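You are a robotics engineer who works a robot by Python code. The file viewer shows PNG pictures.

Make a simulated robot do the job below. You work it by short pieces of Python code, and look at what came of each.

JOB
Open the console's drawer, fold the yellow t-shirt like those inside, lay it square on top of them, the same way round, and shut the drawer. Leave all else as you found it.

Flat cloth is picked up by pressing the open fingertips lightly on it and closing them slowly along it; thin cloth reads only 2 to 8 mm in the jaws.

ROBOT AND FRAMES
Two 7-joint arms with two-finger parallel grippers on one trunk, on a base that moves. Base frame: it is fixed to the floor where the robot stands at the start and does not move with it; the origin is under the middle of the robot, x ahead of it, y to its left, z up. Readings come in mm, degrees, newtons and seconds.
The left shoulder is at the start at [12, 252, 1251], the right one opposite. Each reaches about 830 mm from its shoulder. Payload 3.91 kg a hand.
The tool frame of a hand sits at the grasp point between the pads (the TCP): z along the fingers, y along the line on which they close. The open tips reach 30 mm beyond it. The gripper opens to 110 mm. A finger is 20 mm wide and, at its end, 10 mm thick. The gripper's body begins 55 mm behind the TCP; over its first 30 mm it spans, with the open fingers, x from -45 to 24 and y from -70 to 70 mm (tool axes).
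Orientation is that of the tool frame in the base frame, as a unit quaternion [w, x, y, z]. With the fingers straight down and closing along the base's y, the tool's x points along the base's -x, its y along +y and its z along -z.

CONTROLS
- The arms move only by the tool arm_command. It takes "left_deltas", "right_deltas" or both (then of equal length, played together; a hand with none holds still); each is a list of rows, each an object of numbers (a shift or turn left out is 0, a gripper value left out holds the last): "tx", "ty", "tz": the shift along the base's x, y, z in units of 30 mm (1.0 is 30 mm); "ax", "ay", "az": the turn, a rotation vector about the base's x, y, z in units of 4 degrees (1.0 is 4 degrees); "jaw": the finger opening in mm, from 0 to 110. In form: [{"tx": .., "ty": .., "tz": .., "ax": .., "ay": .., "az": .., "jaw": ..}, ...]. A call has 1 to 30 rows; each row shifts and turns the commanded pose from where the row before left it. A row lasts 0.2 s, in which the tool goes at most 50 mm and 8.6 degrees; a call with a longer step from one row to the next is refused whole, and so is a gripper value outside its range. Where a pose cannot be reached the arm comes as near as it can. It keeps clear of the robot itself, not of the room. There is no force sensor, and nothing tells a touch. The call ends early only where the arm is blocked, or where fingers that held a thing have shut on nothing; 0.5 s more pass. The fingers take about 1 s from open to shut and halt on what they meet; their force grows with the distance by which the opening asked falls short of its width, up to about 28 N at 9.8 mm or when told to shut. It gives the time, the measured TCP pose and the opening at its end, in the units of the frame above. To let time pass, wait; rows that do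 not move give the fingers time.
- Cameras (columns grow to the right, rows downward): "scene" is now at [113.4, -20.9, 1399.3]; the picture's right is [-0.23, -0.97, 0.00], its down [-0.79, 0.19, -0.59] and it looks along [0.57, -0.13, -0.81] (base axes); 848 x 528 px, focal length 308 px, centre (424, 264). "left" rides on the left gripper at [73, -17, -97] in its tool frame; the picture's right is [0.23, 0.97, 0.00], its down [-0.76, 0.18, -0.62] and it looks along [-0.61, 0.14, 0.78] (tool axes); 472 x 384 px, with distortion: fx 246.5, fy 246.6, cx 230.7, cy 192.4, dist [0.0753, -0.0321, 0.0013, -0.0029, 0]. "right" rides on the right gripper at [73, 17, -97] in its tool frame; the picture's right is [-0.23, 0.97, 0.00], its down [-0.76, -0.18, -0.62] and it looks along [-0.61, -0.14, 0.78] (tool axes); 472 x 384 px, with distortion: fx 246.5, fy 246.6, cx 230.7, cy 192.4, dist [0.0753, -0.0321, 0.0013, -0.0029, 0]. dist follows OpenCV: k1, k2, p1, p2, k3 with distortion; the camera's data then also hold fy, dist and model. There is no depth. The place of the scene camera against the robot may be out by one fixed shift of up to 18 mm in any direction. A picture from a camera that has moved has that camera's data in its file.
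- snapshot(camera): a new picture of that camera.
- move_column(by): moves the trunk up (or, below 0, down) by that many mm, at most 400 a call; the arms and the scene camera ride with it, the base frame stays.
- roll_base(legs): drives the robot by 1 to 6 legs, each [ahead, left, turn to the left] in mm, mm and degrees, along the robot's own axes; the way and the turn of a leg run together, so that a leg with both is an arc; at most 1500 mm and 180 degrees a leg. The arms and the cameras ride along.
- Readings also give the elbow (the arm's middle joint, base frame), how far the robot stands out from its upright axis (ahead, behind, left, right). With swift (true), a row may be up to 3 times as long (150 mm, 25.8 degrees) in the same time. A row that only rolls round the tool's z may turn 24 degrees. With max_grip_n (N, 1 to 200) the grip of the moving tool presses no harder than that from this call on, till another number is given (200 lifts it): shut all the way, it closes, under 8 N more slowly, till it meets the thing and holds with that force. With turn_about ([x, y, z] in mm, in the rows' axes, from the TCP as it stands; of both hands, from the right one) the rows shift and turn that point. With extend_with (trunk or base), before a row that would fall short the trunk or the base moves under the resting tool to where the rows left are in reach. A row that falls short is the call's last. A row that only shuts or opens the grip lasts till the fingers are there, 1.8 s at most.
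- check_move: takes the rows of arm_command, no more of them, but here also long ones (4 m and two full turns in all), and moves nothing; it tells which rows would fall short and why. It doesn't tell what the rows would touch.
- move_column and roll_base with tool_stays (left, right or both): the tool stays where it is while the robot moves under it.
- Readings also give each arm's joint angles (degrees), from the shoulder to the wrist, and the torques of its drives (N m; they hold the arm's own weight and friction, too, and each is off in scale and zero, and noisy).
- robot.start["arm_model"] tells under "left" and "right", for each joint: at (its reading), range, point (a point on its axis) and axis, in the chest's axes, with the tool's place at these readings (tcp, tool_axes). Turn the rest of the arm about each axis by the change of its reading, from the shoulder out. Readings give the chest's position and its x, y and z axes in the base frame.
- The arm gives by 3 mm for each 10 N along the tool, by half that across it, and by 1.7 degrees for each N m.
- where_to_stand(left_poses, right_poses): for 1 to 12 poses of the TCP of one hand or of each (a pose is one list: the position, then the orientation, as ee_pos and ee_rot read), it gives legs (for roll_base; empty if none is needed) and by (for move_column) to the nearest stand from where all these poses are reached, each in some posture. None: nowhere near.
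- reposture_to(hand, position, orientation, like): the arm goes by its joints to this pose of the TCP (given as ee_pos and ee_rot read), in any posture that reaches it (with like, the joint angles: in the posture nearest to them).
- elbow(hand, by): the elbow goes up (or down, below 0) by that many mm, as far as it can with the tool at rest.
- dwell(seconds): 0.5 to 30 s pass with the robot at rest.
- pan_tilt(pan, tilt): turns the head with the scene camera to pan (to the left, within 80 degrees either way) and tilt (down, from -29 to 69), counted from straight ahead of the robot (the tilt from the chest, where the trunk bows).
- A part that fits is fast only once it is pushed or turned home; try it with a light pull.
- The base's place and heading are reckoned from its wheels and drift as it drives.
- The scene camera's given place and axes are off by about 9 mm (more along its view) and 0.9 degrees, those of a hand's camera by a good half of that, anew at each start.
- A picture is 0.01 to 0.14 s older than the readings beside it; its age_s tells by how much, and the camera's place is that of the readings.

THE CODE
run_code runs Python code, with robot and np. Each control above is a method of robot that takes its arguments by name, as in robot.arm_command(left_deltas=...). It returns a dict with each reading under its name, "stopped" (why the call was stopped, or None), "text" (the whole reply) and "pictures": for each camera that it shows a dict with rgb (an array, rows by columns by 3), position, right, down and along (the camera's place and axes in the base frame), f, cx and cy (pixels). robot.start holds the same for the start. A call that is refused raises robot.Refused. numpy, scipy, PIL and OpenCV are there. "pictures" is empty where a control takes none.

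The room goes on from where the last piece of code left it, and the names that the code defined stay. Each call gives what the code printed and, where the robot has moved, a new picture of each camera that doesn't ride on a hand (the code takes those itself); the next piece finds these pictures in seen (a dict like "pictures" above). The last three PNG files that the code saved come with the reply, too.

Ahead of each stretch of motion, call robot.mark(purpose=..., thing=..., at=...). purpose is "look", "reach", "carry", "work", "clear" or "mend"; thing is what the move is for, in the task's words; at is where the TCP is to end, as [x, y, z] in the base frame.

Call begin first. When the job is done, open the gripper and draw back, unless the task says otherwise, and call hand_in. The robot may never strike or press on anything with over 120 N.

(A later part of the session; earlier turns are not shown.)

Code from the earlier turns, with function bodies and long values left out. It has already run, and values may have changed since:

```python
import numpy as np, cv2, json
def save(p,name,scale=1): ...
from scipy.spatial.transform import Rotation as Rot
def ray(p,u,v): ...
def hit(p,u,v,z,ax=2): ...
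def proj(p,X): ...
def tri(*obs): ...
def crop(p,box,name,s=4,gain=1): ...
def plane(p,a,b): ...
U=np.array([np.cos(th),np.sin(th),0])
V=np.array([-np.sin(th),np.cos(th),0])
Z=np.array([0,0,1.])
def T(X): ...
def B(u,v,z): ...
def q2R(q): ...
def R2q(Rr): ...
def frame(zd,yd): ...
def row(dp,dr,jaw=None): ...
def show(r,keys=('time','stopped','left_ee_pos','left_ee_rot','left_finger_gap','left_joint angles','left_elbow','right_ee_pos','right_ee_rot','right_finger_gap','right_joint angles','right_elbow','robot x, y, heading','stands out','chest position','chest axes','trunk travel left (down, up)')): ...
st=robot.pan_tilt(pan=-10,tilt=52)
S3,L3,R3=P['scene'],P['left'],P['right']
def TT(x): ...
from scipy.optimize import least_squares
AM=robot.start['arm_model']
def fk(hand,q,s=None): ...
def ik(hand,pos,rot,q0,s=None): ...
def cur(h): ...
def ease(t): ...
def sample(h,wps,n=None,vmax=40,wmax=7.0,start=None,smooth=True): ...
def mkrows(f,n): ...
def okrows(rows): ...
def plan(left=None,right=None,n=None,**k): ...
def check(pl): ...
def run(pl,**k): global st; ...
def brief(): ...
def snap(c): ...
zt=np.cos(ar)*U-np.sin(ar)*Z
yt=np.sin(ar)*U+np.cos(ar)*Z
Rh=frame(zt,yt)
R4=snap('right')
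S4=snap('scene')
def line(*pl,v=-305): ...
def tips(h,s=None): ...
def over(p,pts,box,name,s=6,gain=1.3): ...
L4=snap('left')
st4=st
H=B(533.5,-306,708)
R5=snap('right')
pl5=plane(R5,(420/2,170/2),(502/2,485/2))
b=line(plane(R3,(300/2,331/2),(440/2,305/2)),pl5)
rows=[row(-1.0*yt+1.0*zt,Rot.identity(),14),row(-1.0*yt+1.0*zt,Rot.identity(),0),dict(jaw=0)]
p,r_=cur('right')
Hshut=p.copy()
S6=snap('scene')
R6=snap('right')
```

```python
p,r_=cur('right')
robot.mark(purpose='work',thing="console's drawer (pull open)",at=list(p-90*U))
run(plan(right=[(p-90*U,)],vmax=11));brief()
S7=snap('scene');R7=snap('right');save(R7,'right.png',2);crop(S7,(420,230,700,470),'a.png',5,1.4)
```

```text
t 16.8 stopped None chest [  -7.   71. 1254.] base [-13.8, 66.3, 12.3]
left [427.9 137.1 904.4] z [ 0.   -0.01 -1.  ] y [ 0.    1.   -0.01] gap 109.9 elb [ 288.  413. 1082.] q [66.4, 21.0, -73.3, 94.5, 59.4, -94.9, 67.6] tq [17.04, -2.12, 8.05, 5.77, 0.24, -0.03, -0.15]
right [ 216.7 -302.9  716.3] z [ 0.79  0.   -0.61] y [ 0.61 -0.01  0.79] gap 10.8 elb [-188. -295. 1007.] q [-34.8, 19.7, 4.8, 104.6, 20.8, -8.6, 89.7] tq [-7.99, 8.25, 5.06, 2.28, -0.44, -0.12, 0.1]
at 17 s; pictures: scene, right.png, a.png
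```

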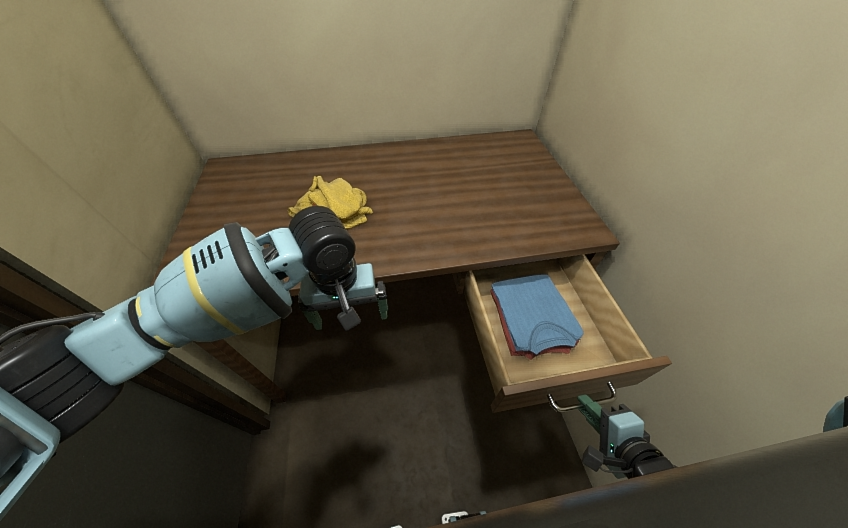

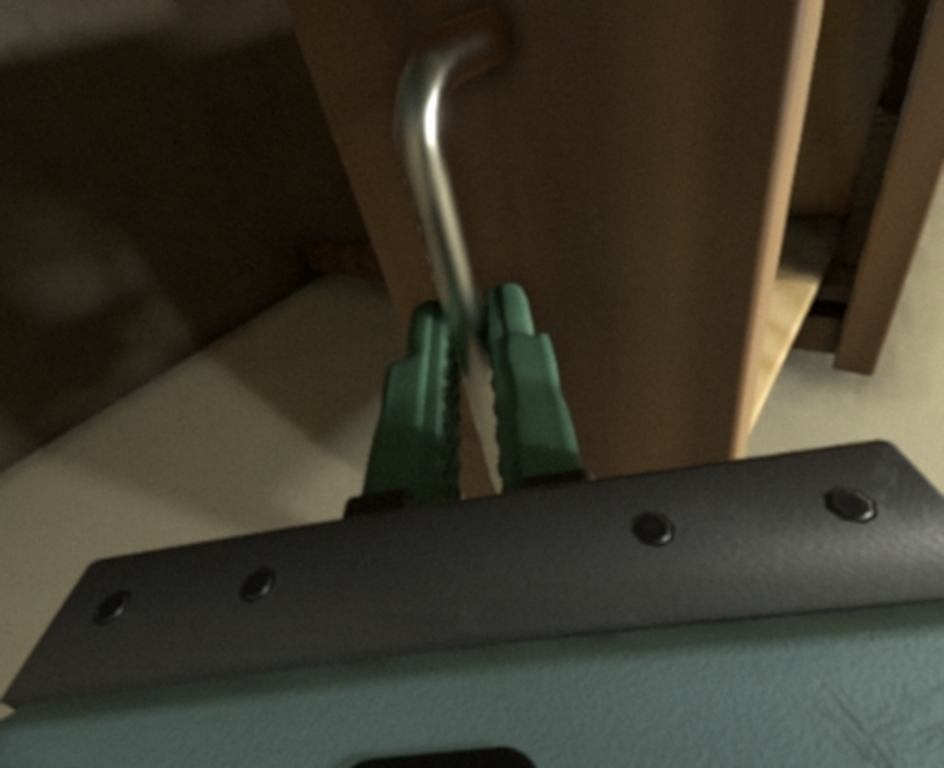

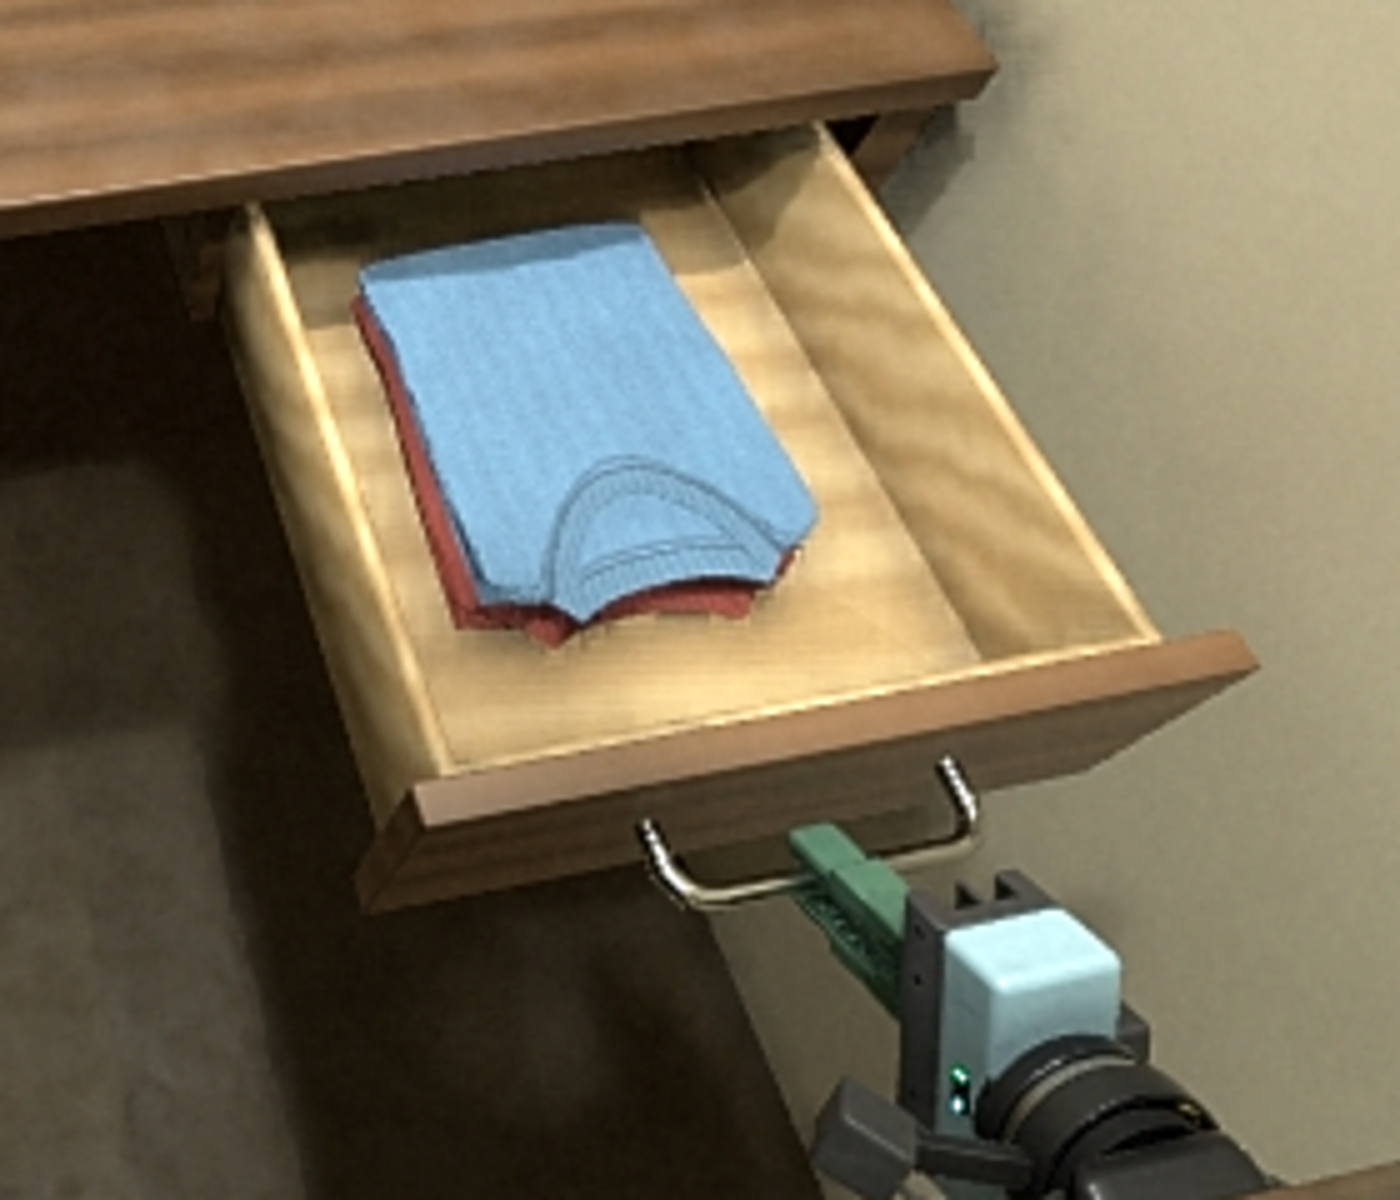

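```python
st7=st
def px(box,s,x,y): return (box[0]+x/s-0.5,box[1]+y/s-0.5)
def h2(x,y): return (x/2-.25,y/2-.25)
def corr(p,c):
    q=dict(p);M=np.stack([p['right'],p['down'],p['along']],1)
    M2=M@Rot.from_rotvec(np.radians(c[3:6])).as_matrix()
    q['position']=np.array(p['position'])+M@c[:3];q['right'],q['down'],q['along']=M2.T
    return q
b6=(420,220);b7=(420,230);b4=(420,200)
# world points (table frame), drawer offset d along -U ; obs: (name,cam,pic,uv,d)
d6=Hshut@U-306.1;d7=Hshut@U-216.7
OB=[('dBL','r',R3,h2(627,260),0),('dBL','l',L3,h2(55,238),0),('dBL','s',S4,px(b4,5,200,499),0),('dBL','s',S6,px(b6,5,306,769),d6),('dBL','s',S7,px(b7,5,364,914),d7),
('dTL','r',R3,h2(692,372),0),('dTL','s',S4,px(b4,5,222,359),0),('dTL','s',S6,px(b6,5,355,661),d6),('dTL','s',S7,px(b7,5,425,826),d7),
('dTR','r',R3,h2(86,477),0),('dTR','s',S4,px(b4,5,876,264),0),('dTR','s',S6,px(b6,5,1126,524),d6),('dTR','s',S7,px(b7,5,1260,666),d7),
('dBR','r',R3,h2(190,348),0),('dBR','r',R4,h2(462,436),0),('dBR','s',S6,px(b6,5,980,648),d6),('dBR','s',S7,px(b7,5,1087,770),d7),
('hL','r',R3,h2(482,346),0),('hL','r',R4,h2(470,26),0),('hL','r',R5,h2(497,30),0),('hL','s',S4,px(b4,5,409,402),0),('hL','s',S6,px(b6,5,564,677),d6),('hL','s',S7,px(b7,5,647,825),d7),
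('hR','r',R4,h2(526,344),0),('hR','s',S4,px(b4,5,647,365),0),('hR','s',S6,px(b6,5,844,626),d6),('hR','s',S7,px(b7,5,945,764),d7),
('tFR','s',S4,px(b4,5,995,214),0),('tFR','r',R7,h2(874,375),0),('tFR','r',R6,h2(855,443),0),
]
def tp(h,s,x,sg,dy):
    return np.array(s[h+'_ee_pos'])+q2R(s[h+'_ee_rot']).apply([x,sg*(s[h+'_finger_gap']/2+dy),30])
bR=(150,110);bL=(80,90);bS=(290,260)
KN=[('r',R4,tp('right',st4,10,-1,1),px(bR,6,298,262)),('r',R4,tp('right',st4,10,1,1),px(bR,6,708,176)),('r',R4,tp('right',st4,-10,-1,1),px(bR,6,350,425)),
('l',L4,tp('left',st4,10,-1,1),px(bL,4,194,112)),('l',L4,tp('left',st4,-10,-1,1),px(bL,4,197,245)),('l',L4,tp('left',st4,10,1,1),px(bL,4,1013,294)),('l',L4,tp('left',st4,-10,1,1),px(bL,4,945,398)),
('s',S4,tp('left',st4,10,-1,5),px(bS,6,566,357)),('s',S4,tp('left',st4,10,1,5),px(bS,6,176,418)),('s',S4,tp('right',st4,10,1,5),px(bS,6,1484,133)),('s',S4,tp('right',st4,10,-1,5),px(bS,6,1486,245)),
('s',S7,tp('right',st7,0,1,8),px(b7,5,812,828)),]
names=sorted({o[0] for o in OB})
def res(x):
    C={'s':x[:6],'l':x[6:12],'r':x[12:18]};W=x[18:].reshape(-1,3);r=[]
    for n,c,p,uv,d in OB: r+=list((proj(corr(p,C[c]),W[names.index(n)]-d*U)[0]-uv)/(0.7 if c=='s' else 2))
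    for c,p,X,uv in KN: r+=list((proj(corr(p,C[c]),X)[0]-uv)/1.5)
    r+=list(x[:6]/[8,8,10,.6,.6,.6])+list(x[6:12]/[3,3,4,.35,.35,.35])+list(x[12:18]/[3,3,4,.35,.35,.35])
    return np.array(r)
x0=np.r_[np.zeros(18),np.tile(B(565,-300,720),len(names))]
o=least_squares(res,x0,loss='soft_l1');CAL={'scene':o.x[:6],'left':o.x[6:12],'right':o.x[12:18]}
print({k:v.round(2) for k,v in CAL.items()});print({n:T(w) for n,w in zip(names,o.x[18:].reshape(-1,3))});print(res(o.x).round(1))
S6c,S7c=corr(S6,CAL['scene']),corr(S7,CAL['scene'])
S6d=dict(S6c);S6d['position']=S6c['position']-(d7-d6)*U
for n,a,b in(('neckL',(514,511),(581,623)),('neckR',(695,478),(771,583)),('neck low',(565,364),(632,456)),('red neckL',(497,536),(557,648)),('red corner',(398,518),(456,628))):
    print(n,TT(tri((S6d,*px(b6,5,*a)),(S7c,*px(b7,5,*b)))))
for z in (675,690):
  print(z,[T(hit(S7c,*px(b7,5,*b),z)) for b in((360,272),(642,224),(819,515),(795,548),(771,583),(581,623),(480,603))])
```

```text
{'scene': array([ 5.23, -3.76,  9.23,  0.25, -0.46,  0.42]), 'left': array([-2.38, -0.91,  7.33, -0.03,  0.43, -0.13]), 'right': array([-3.31, -1.63, -2.12, -0.02, -0.07, -0.01])}
{'dBL': array([ 571., -129.,  635.]), 'dBR': array([ 571., -494.,  624.]), 'dTL': array([ 573., -131.,  766.]), 'dTR': array([ 571., -493.,  763.]), 'hL': array([ 569., -241.,  707.]), 'hR': array([ 570., -382.,  703.]), 'tFR': array([ 567., -542.,  797.])}
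[ 0.6  0.5  2.6  0.  -0.5 -0.1  0.9  0.2  0.7 -0.1 -0.1  0.2 -0.1  0.1
 -0.2 -0.3  0.2  0.2  0.4  0.   0.1 -0.1  0.2  0.  -0.   0.1 -0.8  0.5
 -0.   0.9  0.1 -0.1 -1.1  0.2  0.2 -0.3  0.3 -0.8 -0.2  0.6 -0.4 -0.6
  0.1 -0.1  0.   0.3 -0.4 -0.3 -0.1 -0.3 -0.2 -0.3  0.4  0.3 -0.  -0.1
  0.3 -0.7 -0.3  0.6 -0.6 -0.1  0.3 -0.3  0.1 -0.2 -0.2 -0.2 -0.   0.8
 -0.5 -0.7  0.3  0.   0.2 -1.   0.9 -0.7 -0.6  0.9 -0.5  0.9 -1.4  0.7
  0.7 -0.5  0.9  0.4 -0.8  0.7 -0.8 -0.3  1.8 -0.1  1.2 -0.4 -1.1 -0.5
 -0.5 -0.1 -0.2 -0. ]
neckL (array([ 367., -267.,  665.]), [0.3, 0.3])
neckR (array([ 374., -376.,  652.]), [0.7, 0.7])
neck low (array([ 445., -327.,  671.]), [0.2, 0.2])
red neckL (array([ 364., -261.,  643.]), [1.5, 1.5])
red corner (array([ 380., -210.,  653.]), [0.3, 0.3])
675 [array([ 580., -222.,  675.]), array([ 582., -392.,  675.]), array([ 395., -403.,  675.]), array([ 381., -382.,  675.]), array([ 366., -362.,  675.]), array([ 364., -263.,  675.]), array([ 382., -218.,  675.])]
690 [array([ 571., -216.,  690.]), array([ 573., -383.,  690.]), array([ 389., -393.,  690.]), array([ 375., -373.,  690.]), array([ 361., -354.,  690.]), array([ 359., -256.,  690.]), array([ 377., -213.,  690.])]
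at 17 s; pictures: none, as the robot has not moved
```

```python
p,r_=cur('right')
robot.mark(purpose='work',thing="console's drawer (pull open)",at=list(p-45*U))
run(plan(right=[(p-45*U,)],vmax=8));brief()
def snap(c):
    p=robot.snapshot(camera=c)['pictures'][c];q=corr(p,CAL[c]);q['raw']=p;return q
S8=snap('scene');R8=snap('right');save(R8,'right.png',2);crop(S8,(420,230,700,470),'a.png',5,1.4)
```

```text
t 18.4 stopped None chest [  -5.   71. 1254.] base [-13.5, 66.3, 12.3]
left [429.7 137.3 903.8] z [-0.   -0.01 -1.  ] y [ 0.    1.   -0.01] gap 109.9 elb [ 288.  413. 1082.] q [66.3, 21.0, -73.3, 94.4, 59.4, -94.9, 67.6] tq [16.73, -2.36, 7.81, 5.57, 0.27, 0.02, -0.16]
right [ 181.4 -302.9  716.5] z [ 0.8   0.01 -0.6 ] y [ 0.6  -0.01  0.8 ] gap 10.8 elb [-209. -295. 1027.] q [-40.3, 19.8, 4.9, 104.9, 21.5, -2.8, 89.2] tq [-20.04, 6.48, 4.27, -2.57, -0.41, -1.74, -0.09]
at 18 s; pictures: scene, right.png, a.png
```

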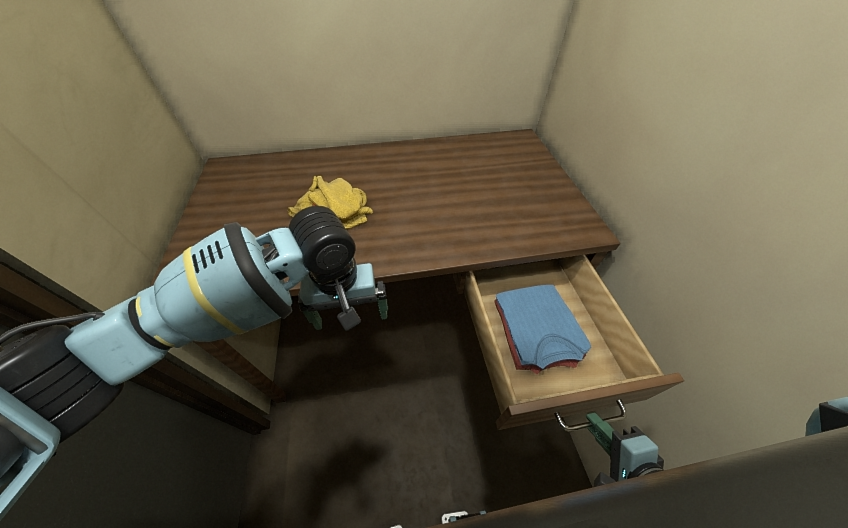

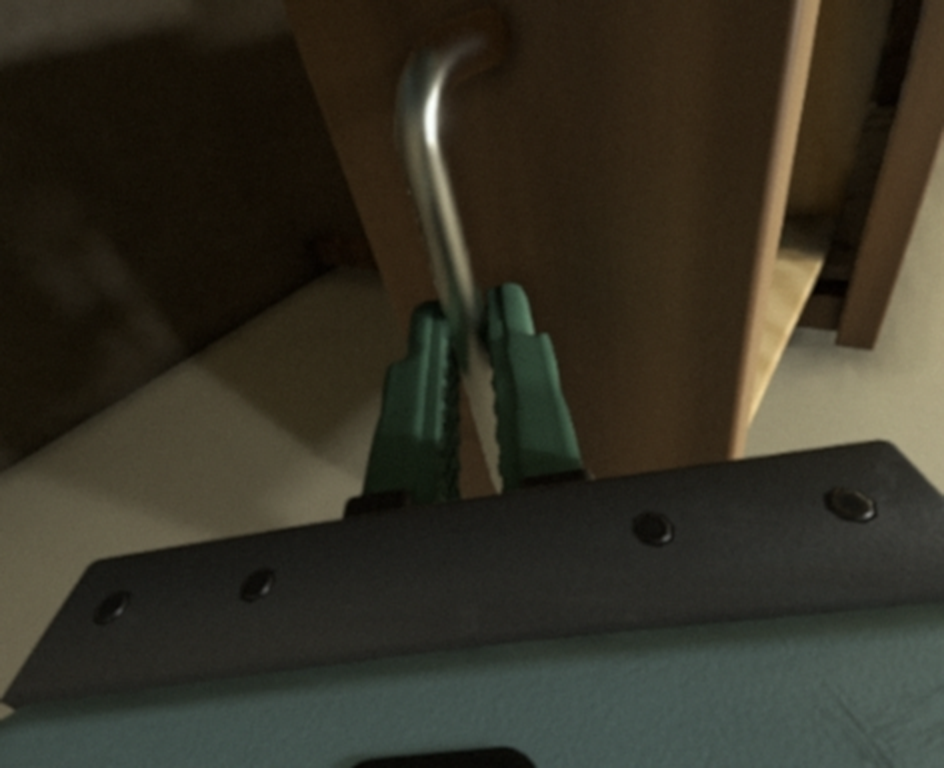

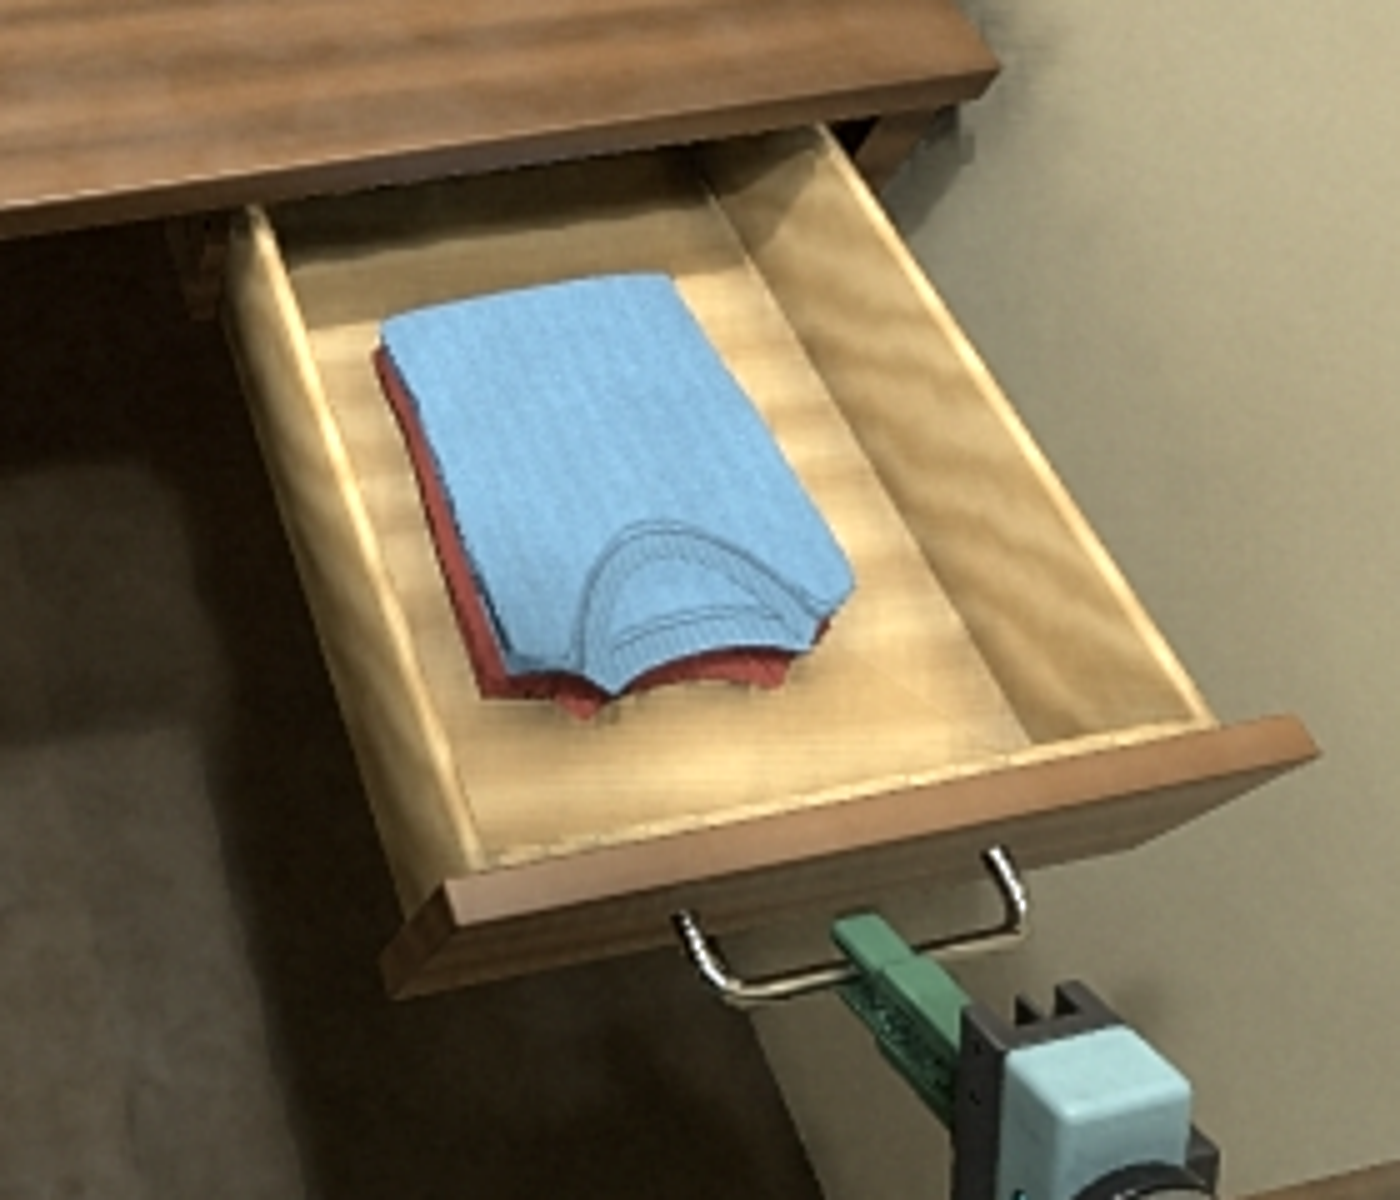

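```python
def down(tilt=0,yaw=0,side=0):
    """fingers down; tilt: tips forward (+U); yaw: about Z from 'closing along V, camera behind'; side: tips toward +V"""
    return Rot.from_rotvec(U*np.radians(side))*Rot.from_rotvec(-V*np.radians(tilt))*Rot.from_rotvec(Z*np.radians(yaw))*frame([0,0,-1],V)
print(down(20).as_matrix()[:,2],down(0,0,20).as_matrix()[:,2])
p,r_=cur('right')
robot.mark(purpose='clear',thing="drawer's handle",at=list(B(230,-290,900)))
run({'right_deltas':[row(4*U,Rot.identity(),20),row(2*U,Rot.identity(),32),row(0*U,Rot.identity(),34)]});brief()
p,r_=cur('right')
pl=plan(right=[(p-45*zt,r_,34),(B(160,-300,830),None,34),(B(230,-290,900),down(25),60)],left=[(B(400,260,950),down(-45))])
print(check(pl))
```

```text
[ 0.33378319  0.07460938 -0.93969262] [-0.07460938  0.33378319 -0.93969262]
t 19.6 stopped None chest [  -7.   70. 1254.] base [-13.8, 66.3, 12.3]
left [427.7 136.6 905.1] z [ 0. -0. -1.] y [ 0.  1. -0.] gap 109.9 elb [ 288.  413. 1082.] q [66.4, 21.0, -73.3, 94.5, 59.4, -95.0, 67.7] tq [16.49, -1.67, 8.01, 5.88, 0.22, -0.01, -0.12]
right [ 173.8 -306.   715.6] z [ 0.79 -0.   -0.62] y [0.62 0.   0.79] gap 34.8 elb [-213. -295. 1030.] q [-40.9, 19.6, 5.5, 105.4, 21.1, -3.8, 88.7] tq [-5.36, 5.69, 2.17, 5.23, -0.15, 0.7, 0.22]
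(19, 'right hand would fall short: row 15 (row 15: joint 4 at its end (1 is at the shoulder); short by 3.0 mm and 3.0 degrees; the last pose is in reach with the trunk moved by -400.0 mm; with extend_with the robot looks for a place from which the rows are in reach)')
at 20 s; pictures: scene
```

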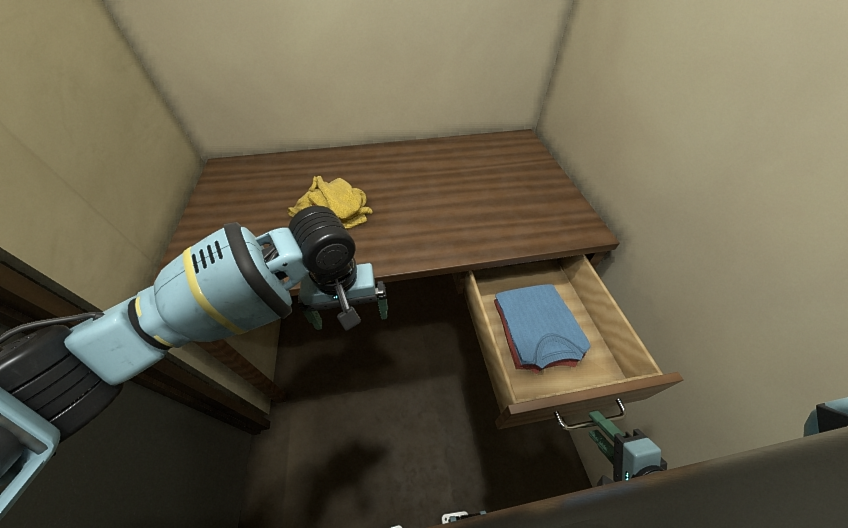

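```python
def elbows(h,wps,k=6):
    f,_=sample(h,wps);q=np.array(st[h+'_joint angles'])
    for i,t in enumerate(np.linspace(0,1,4*k+1)):
        p,r_,_=f(t);q,e=ik(h,p,r_,q)
        if i%4==0: print('  ',h,T(p),q.round(),round(e,1),'elb',T(fk(h,q)[2][3]))
wr=[(p-42*zt,r_,34),(B(190,-300,825),down(42,-60),34),(B(300,-290,890),down(22),60)]
wl=[(B(400,250,950),down(-45))]
print(Rh.as_matrix().round(2),down(52,-90).as_matrix().round(2))
pl=plan(right=wr,left=wl);c=check(pl);print(c);elbows('right',wr);elbows('left',wl,2)
if c[1].startswith('every'):
    robot.mark(purpose='clear',thing="drawer's handle",at=list(B(300,-290,890)))
    run(pl);brief()
    R9=snap('right');L9=snap('left');save(R9,'right.png',2);crop(L9,(0,0,472,384),'left.png',2,1.6)
```

```text
[[-0.22  0.6   0.77]
 [ 0.98  0.13  0.17]
 [ 0.    0.79 -0.62]] [[-0.22  0.6   0.77]
 [ 0.98  0.13  0.17]
 [-0.    0.79 -0.62]]
(16, 'every row is in reach')
   right [ 174. -306.  716.] [-41.  20.   5. 105.  21.  -4.  89.] 0.0 elb [-213. -295. 1030.]
   right [ 148. -305.  771.] [-51.  21.  10. 119.  18. -11.  86.] 0.0 elb [-246. -303. 1075.]
   right [ 181. -301.  816.] [-50.  26.  12. 131.  12. -29.  82.] 0.0 elb [-231. -334. 1077.]
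   right [ 210. -298.  844.] [-47.  39.  11. 136.  14. -42.  77.] 0.0 elb [-189. -392. 1085.]
   right [ 239. -295.  867.] [-41.  53.   8. 138.  20. -52.  72.] 0.0 elb [-125. -449. 1104.]
   right [ 269. -292.  884.] [-29.  66.   1. 138.  28. -59.  65.] 0.0 elb [ -52. -486. 1128.]
   right [ 300. -290.  890.] [ -8.  68. -13. 134.  36. -69.  49.] 0.0 elb [  -3. -488. 1117.]
   left [428. 137. 905.] [ 66.  21. -73.  95.  59. -95.  68.] 0.0 elb [ 288.  413. 1082.]
   left [414. 193. 928.] [  68.   24.  -68.   85.   79. -107.   58.] 0.0 elb [ 288.  430. 1093.]
   left [400. 250. 950.] [  75.   27.  -78.   73.  102. -115.   51.] 0.0 elb [ 299.  445. 1127.]
t 23.3 stopped None chest [  -7.   70. 1254.] base [-13.8, 66.3, 12.3]
left [400.4 249.8 949.8] z [-0.71  0.   -0.71] y [ 0.  1. -0.] gap 109.9 elb [ 306.  448. 1146.] q [79.4, 27.5, -85.6, 72.8, 107.4, -110.8, 49.6] tq [19.28, -0.86, 8.28, 3.87, 0.68, -0.57, -0.1]
right [ 300.5 -290.2  889. ] z [ 0.37  0.   -0.93] y [-0.  1.  0.] gap 59.8 elb [   5. -492. 1128.] q [-5.5, 70.5, -16.6, 133.7, 37.0, -66.9, 50.7] tq [4.5, 13.03, 5.7, 4.07, -0.54, 0.25, 0.23]
at 23 s; pictures: scene, right.png, left.png
```

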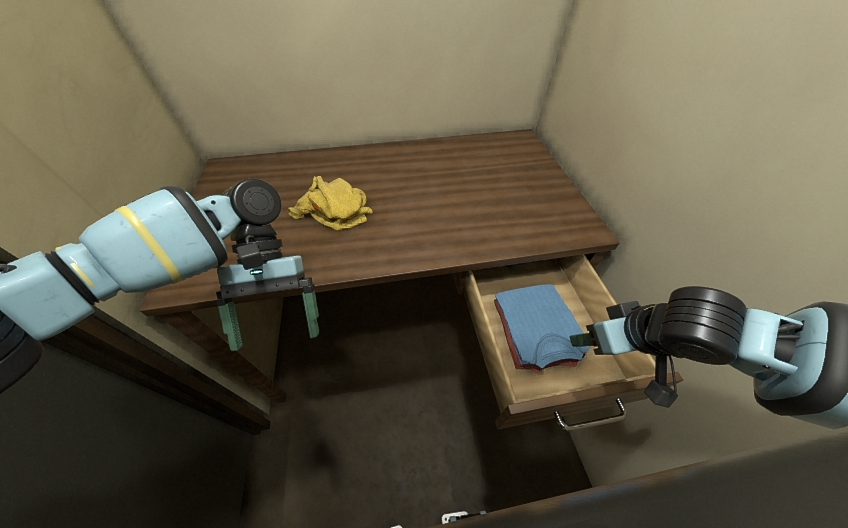

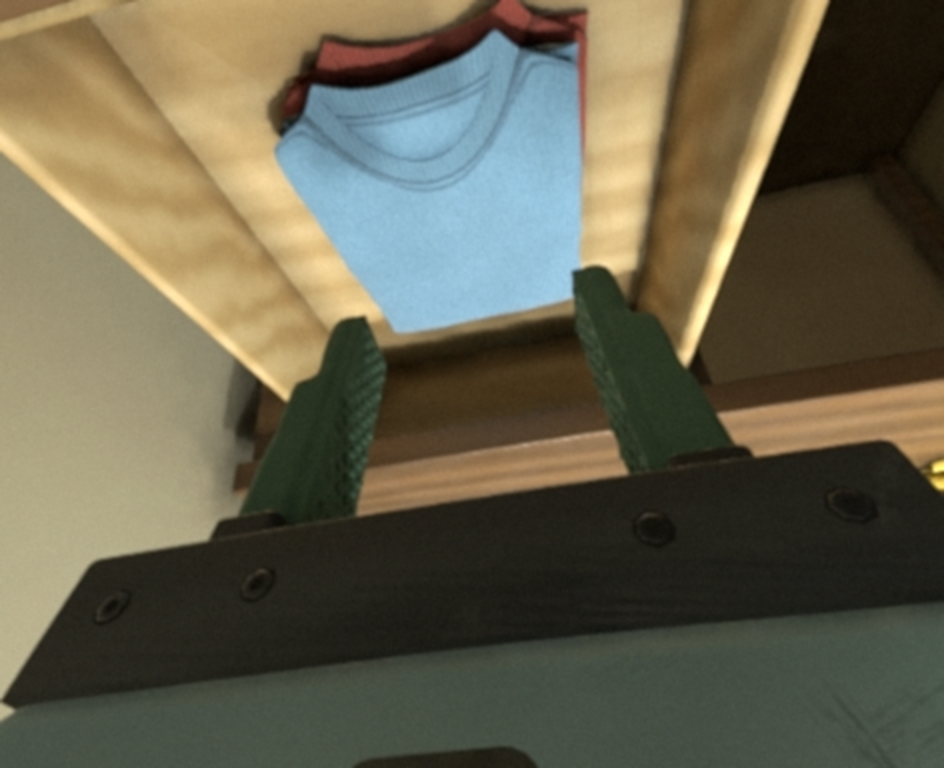

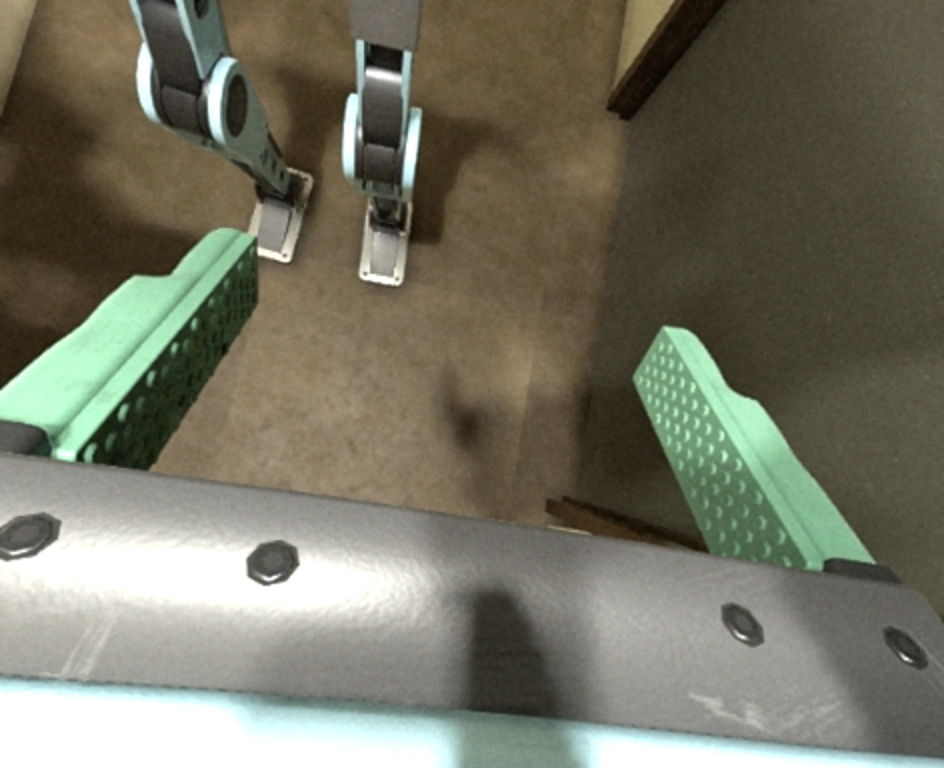

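```python
S9=snap('scene')
print('feet',[T(hit(L9,*h2(*a),10)) for a in((290,262),(252,255),(312,175),(360,279),(401,286))])
for z in (400,450,500,550): print('knee',z,[T(hit(L9,*h2(*a),z)) for a in((137,85),(180,120),(245,100),(344,140),(380,175),(421,140))])
for z in (600,700,750): print('thigh',z,[T(hit(L9,*h2(*a),z)) for a in((130,2),(215,2),(352,5),(420,5))])
print('door',[T(hit(L9,*h2(*a),0)) for a in((548,503),(585,450),(625,130),(608,108),(0,120))])
STK={}
for n,a,b in(('neckL',(612,694),(497,29)),('neckR',(808,650),(311,84)),('shR',(856,585),(276,150)),('farR',(672,277),(397,333)),('neck low',(665,521),(432,189)),('shL',(508,672),(578,43)),('redneckR',(780,687),(323,39)),('redL',(482,697),(587,12))):
    X=tri((S8,*px(b7,5,*a)),(R9,*h2(*b)));STK[n]=X[0];print(n,TT(X))
print([T(hit(S9,*px(b7,5,*a),666)) for a in((381,322),(672,277),(856,585),(508,672))])
crop(R9,(120,0,320,180),'a.png',6,1.1);crop(S9,(275,165,385,240),'b.png',12,1.1)
```

```text
feet [array([95., -6., 10.]), array([ 98., -79.,  10.]), array([-99.,   3.,  10.]), array([ 99., 138.,  10.]), array([ 95., 225.,  10.])]
knee 400 [array([  33., -134.,  400.]), array([ 64., -79., 400.]), array([ 15., -10., 400.]), array([ 32., 119., 400.]), array([ 68., 174., 400.]), array([  4., 220., 400.])]
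knee 450 [array([  62., -107.,  450.]), array([ 90., -55., 450.]), array([ 45.,   8., 450.]), array([ 61., 128., 450.]), array([ 94., 178., 450.]), array([ 35., 221., 450.])]
knee 500 [array([ 91., -79., 500.]), array([117., -32., 500.]), array([ 75.,  26., 500.]), array([ 90., 136., 500.]), array([120., 183., 500.]), array([ 66., 222., 500.])]
knee 550 [array([120., -51., 550.]), array([143.,  -8., 550.]), array([105.,  44., 550.]), array([119., 145., 550.]), array([146., 187., 550.]), array([ 97., 223., 550.])]
thigh 600 [array([ 75., -45., 600.]), array([ 52.,  21., 600.]), array([ 14., 138., 600.]), array([ -7., 200., 600.])]
thigh 700 [array([148.,  15., 700.]), array([130.,  67., 700.]), array([101., 158., 700.]), array([ 84., 207., 700.])]
thigh 750 [array([185.,  45., 750.]), array([170.,  90., 750.]), array([144., 168., 750.]), array([130., 210., 750.])]
door [array([505., 625.,   0.]), array([377., 694.,   0.]), array([-397.,  685.,    0.]), array([-440.,  635.,    0.]), array([ -59., -564.,    0.])]
neckL (array([ 329., -263.,  673.]), [1.1, 1.1])
neckR (array([ 333., -366.,  668.]), [1.6, 1.6])
shR (array([ 357., -399.,  677.]), [1.2, 1.2])
farR (array([ 542., -389.,  680.]), [0.6, 0.6])
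neck low (array([ 402., -318.,  684.]), [2.2, 2.2])
shL (array([ 350., -221.,  666.]), [1.2, 1.2])
redneckR (array([ 324., -355.,  648.]), [1.9, 1.9])
redL (array([ 347., -212.,  645.]), [1.0, 1.0])
[array([ 551., -227.,  666.]), array([ 549., -399.,  666.]), array([ 360., -408.,  666.]), array([ 350., -223.,  666.])]
at 23 s; pictures: a.png, b.png
```

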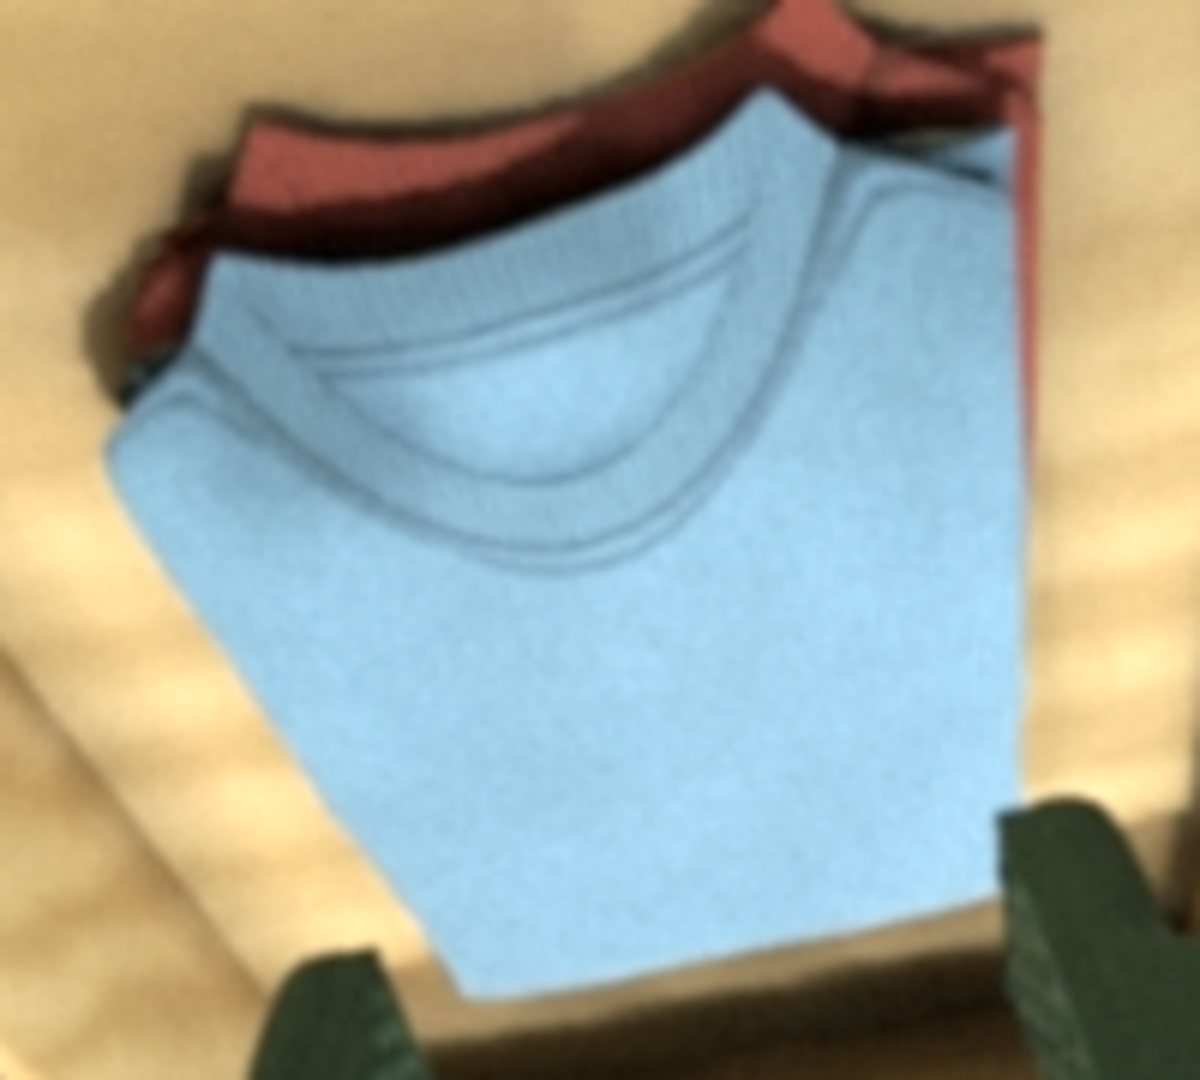

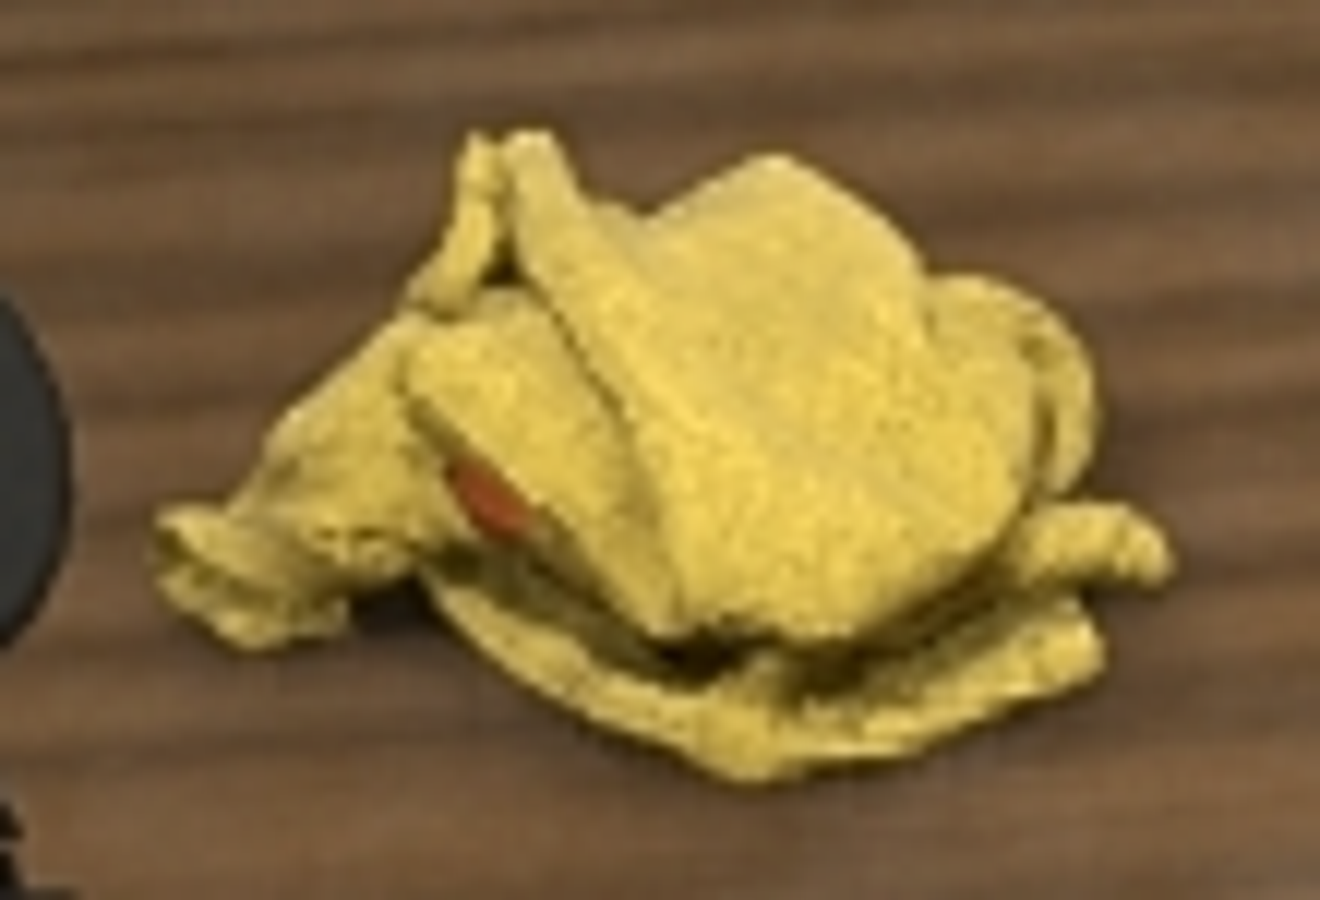

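```python
def arm_opts(h,pos,rot,s=None):
    """sweep of elbow swivel: list of (q,elbow)"""
    s=s or st;out=[];lo,hi=np.array(AM[h]['range']).T
    q=np.array(s[h+'_joint angles'])
    for ez in (880,930,980,1030,1080,1130,1180):
        def f(x):
            p,r,pts=fk(h,x,s);return np.r_[p-pos,200*(r*rot.inv()).as_rotvec(),0.3*(pts[3][2]-ez),0.002*(x-q)]
        o=least_squares(f,np.clip(q,lo+1,hi-1),bounds=(lo,hi))
        if np.linalg.norm(o.fun[:6])<3: out.append((o.x.round(),T(fk(h,o.x,s)[2][3])))
    return out
for x,y,z,t in((220,150,830,0),(300,260,960,15),(350,250,950,20),(400,150,830,0),(400,150,1250,60),(400,150,1250,90),(450,150,1250,45),(660,150,830,30)):
    print((x,y,z,t));
    for q,e in arm_opts('left',B(x,70+y,z),down(t)): print('    ',q,e-[0,70,0])
```

```text
(220, 150, 830, 0)
     [  -4.    7.  -25.  130.    0. -114.   26.] [-41. 280. 922.]
     [   2.   19.  -34.  130.   12. -112.   42.] [ -3. 344. 930.]
     [  23.   37.  -59.  130.   31. -102.   69.] [ 96. 430. 980.]
     [ 42.  42. -80. 130.  39. -92.  83.] [ 164.  453. 1030.]
     [  61.   42. -100.  130.   44.  -83.   94.] [ 220.  453. 1080.]
     [  77.   38. -118.  130.   47.  -73.  104.] [ 267.  435. 1130.]
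     [  90.   30. -132.  130.   49.  -62.  114.] [ 306.  400. 1180.]
(300, 260, 960, 15)
     [  14.   37.  -16.  143.   34. -115.   43.] [ 63. 444. 981.]
     [  20.   49.  -26.  143.   42. -107.   54.] [  84.  493. 1030.]
     [ 30.  58. -40. 143.  46. -98.  63.] [ 105.  525. 1080.]
     [ 47.  65. -59. 143.  49. -90.  71.] [ 127.  543. 1130.]
     [ 71.  68. -85. 143.  51. -82.  77.] [ 150.  549. 1180.]
(350, 250, 950, 20)
     [  13.   18.   -9.  136.   16. -115.   22.] [ 64. 350. 935.]
     [  19.   35.  -21.  136.   29. -108.   41.] [ 87. 434. 980.]
     [  27.   47.  -33.  136.   36. -101.   53.] [ 110.  484. 1030.]
     [ 38.  56. -48. 136.  41. -93.  62.] [ 132.  514. 1080.]
     [ 55.  61. -67. 136.  45. -85.  71.] [ 155.  530. 1130.]
     [ 76.  63. -91. 136.  47. -78.  78.] [ 178.  535. 1180.]
(400, 150, 830, 0)
     [  22.   -3.  -14.  100.    0. -112.   15.] [111. 227. 932.]
     [  22.   -3.  -14.   99.    0. -112.   15.] [114. 226. 933.]
     [  37.   23.  -45.   99.   35. -102.   47.] [177. 360. 980.]
     [ 50.  31. -64.  99.  49. -92.  58.] [ 218.  399. 1030.]
     [ 63.  34. -82.  99.  58. -82.  65.] [ 252.  414. 1080.]
     [  76.   34. -100.   99.   66.  -71.   71.] [ 281.  413. 1130.]
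     [  89.   31. -117.   99.   73.  -60.   76.] [ 307.  397. 1180.]
(400, 150, 1250, 60)
(400, 150, 1250, 90)
(450, 150, 1250, 45)
(660, 150, 830, 30)
     [ 53.  -7.  -7.  44.  -6. -59.  12.] [ 263.  206. 1033.]
     [ 67.  10. -68.  44.  37. -52.  40.] [ 300.  283. 1080.]
     [  80.   11. -103.   44.   62.  -42.   52.] [ 324.  287. 1130.]
     [  92.    4. -142.   44.   95.  -27.   57.] [ 341.  253. 1180.]
at 23 s; pictures: none, as the robot has not moved
```

```python
robot.mark(purpose='reach',thing='yellow t-shirt',at=list(B(740,272,950)))
st=robot.roll_base(legs=[[340,24,0]]);print(st['text'][:200])
st=robot.pan_tilt(pan=4,tilt=55);brief()
S10=snap('scene');L10=snap('left');R10=snap('right');save(L10,'left.png',2);save(R10,'right.png',2);save(S10,'scene.png',2)
```

```text
time: 25.9
left_ee_pos: [672.7, 425.3, 949.4]
left_ee_rot: [-0.38, -0.097, 0.919, -0.041]
left_finger_gap: 109.9
left_joint angles: [79.4, 27.6, -85.6, 72.9, 107.3, -110.8, 49.6]
left_joint torques: [
t 27.1 stopped None chest [ 340.   93. 1254.] base [320.1, 165.2, 11.9]
left [749.2 268.4 949.6] z [-0.71  0.   -0.71] y [ 0.01  1.   -0.  ] gap 109.9 elb [ 656.  467. 1146.] q [79.4, 27.6, -85.6, 72.9, 107.3, -110.8, 49.6] tq [19.12, -0.53, 7.97, 3.83, 0.72, -0.48, -0.13]
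right [ 644.3 -270.8  889.4] z [ 0.37  0.   -0.93] y [0.   1.   0.01] gap 59.8 elb [ 348. -471. 1129.] q [-5.8, 70.6, -16.4, 133.9, 36.9, -66.8, 51.0] tq [4.21, 12.86, 5.1, 3.64, -0.41, 0.15, 0.17]
at 27 s; pictures: scene, left.png, right.png, scene.png
```

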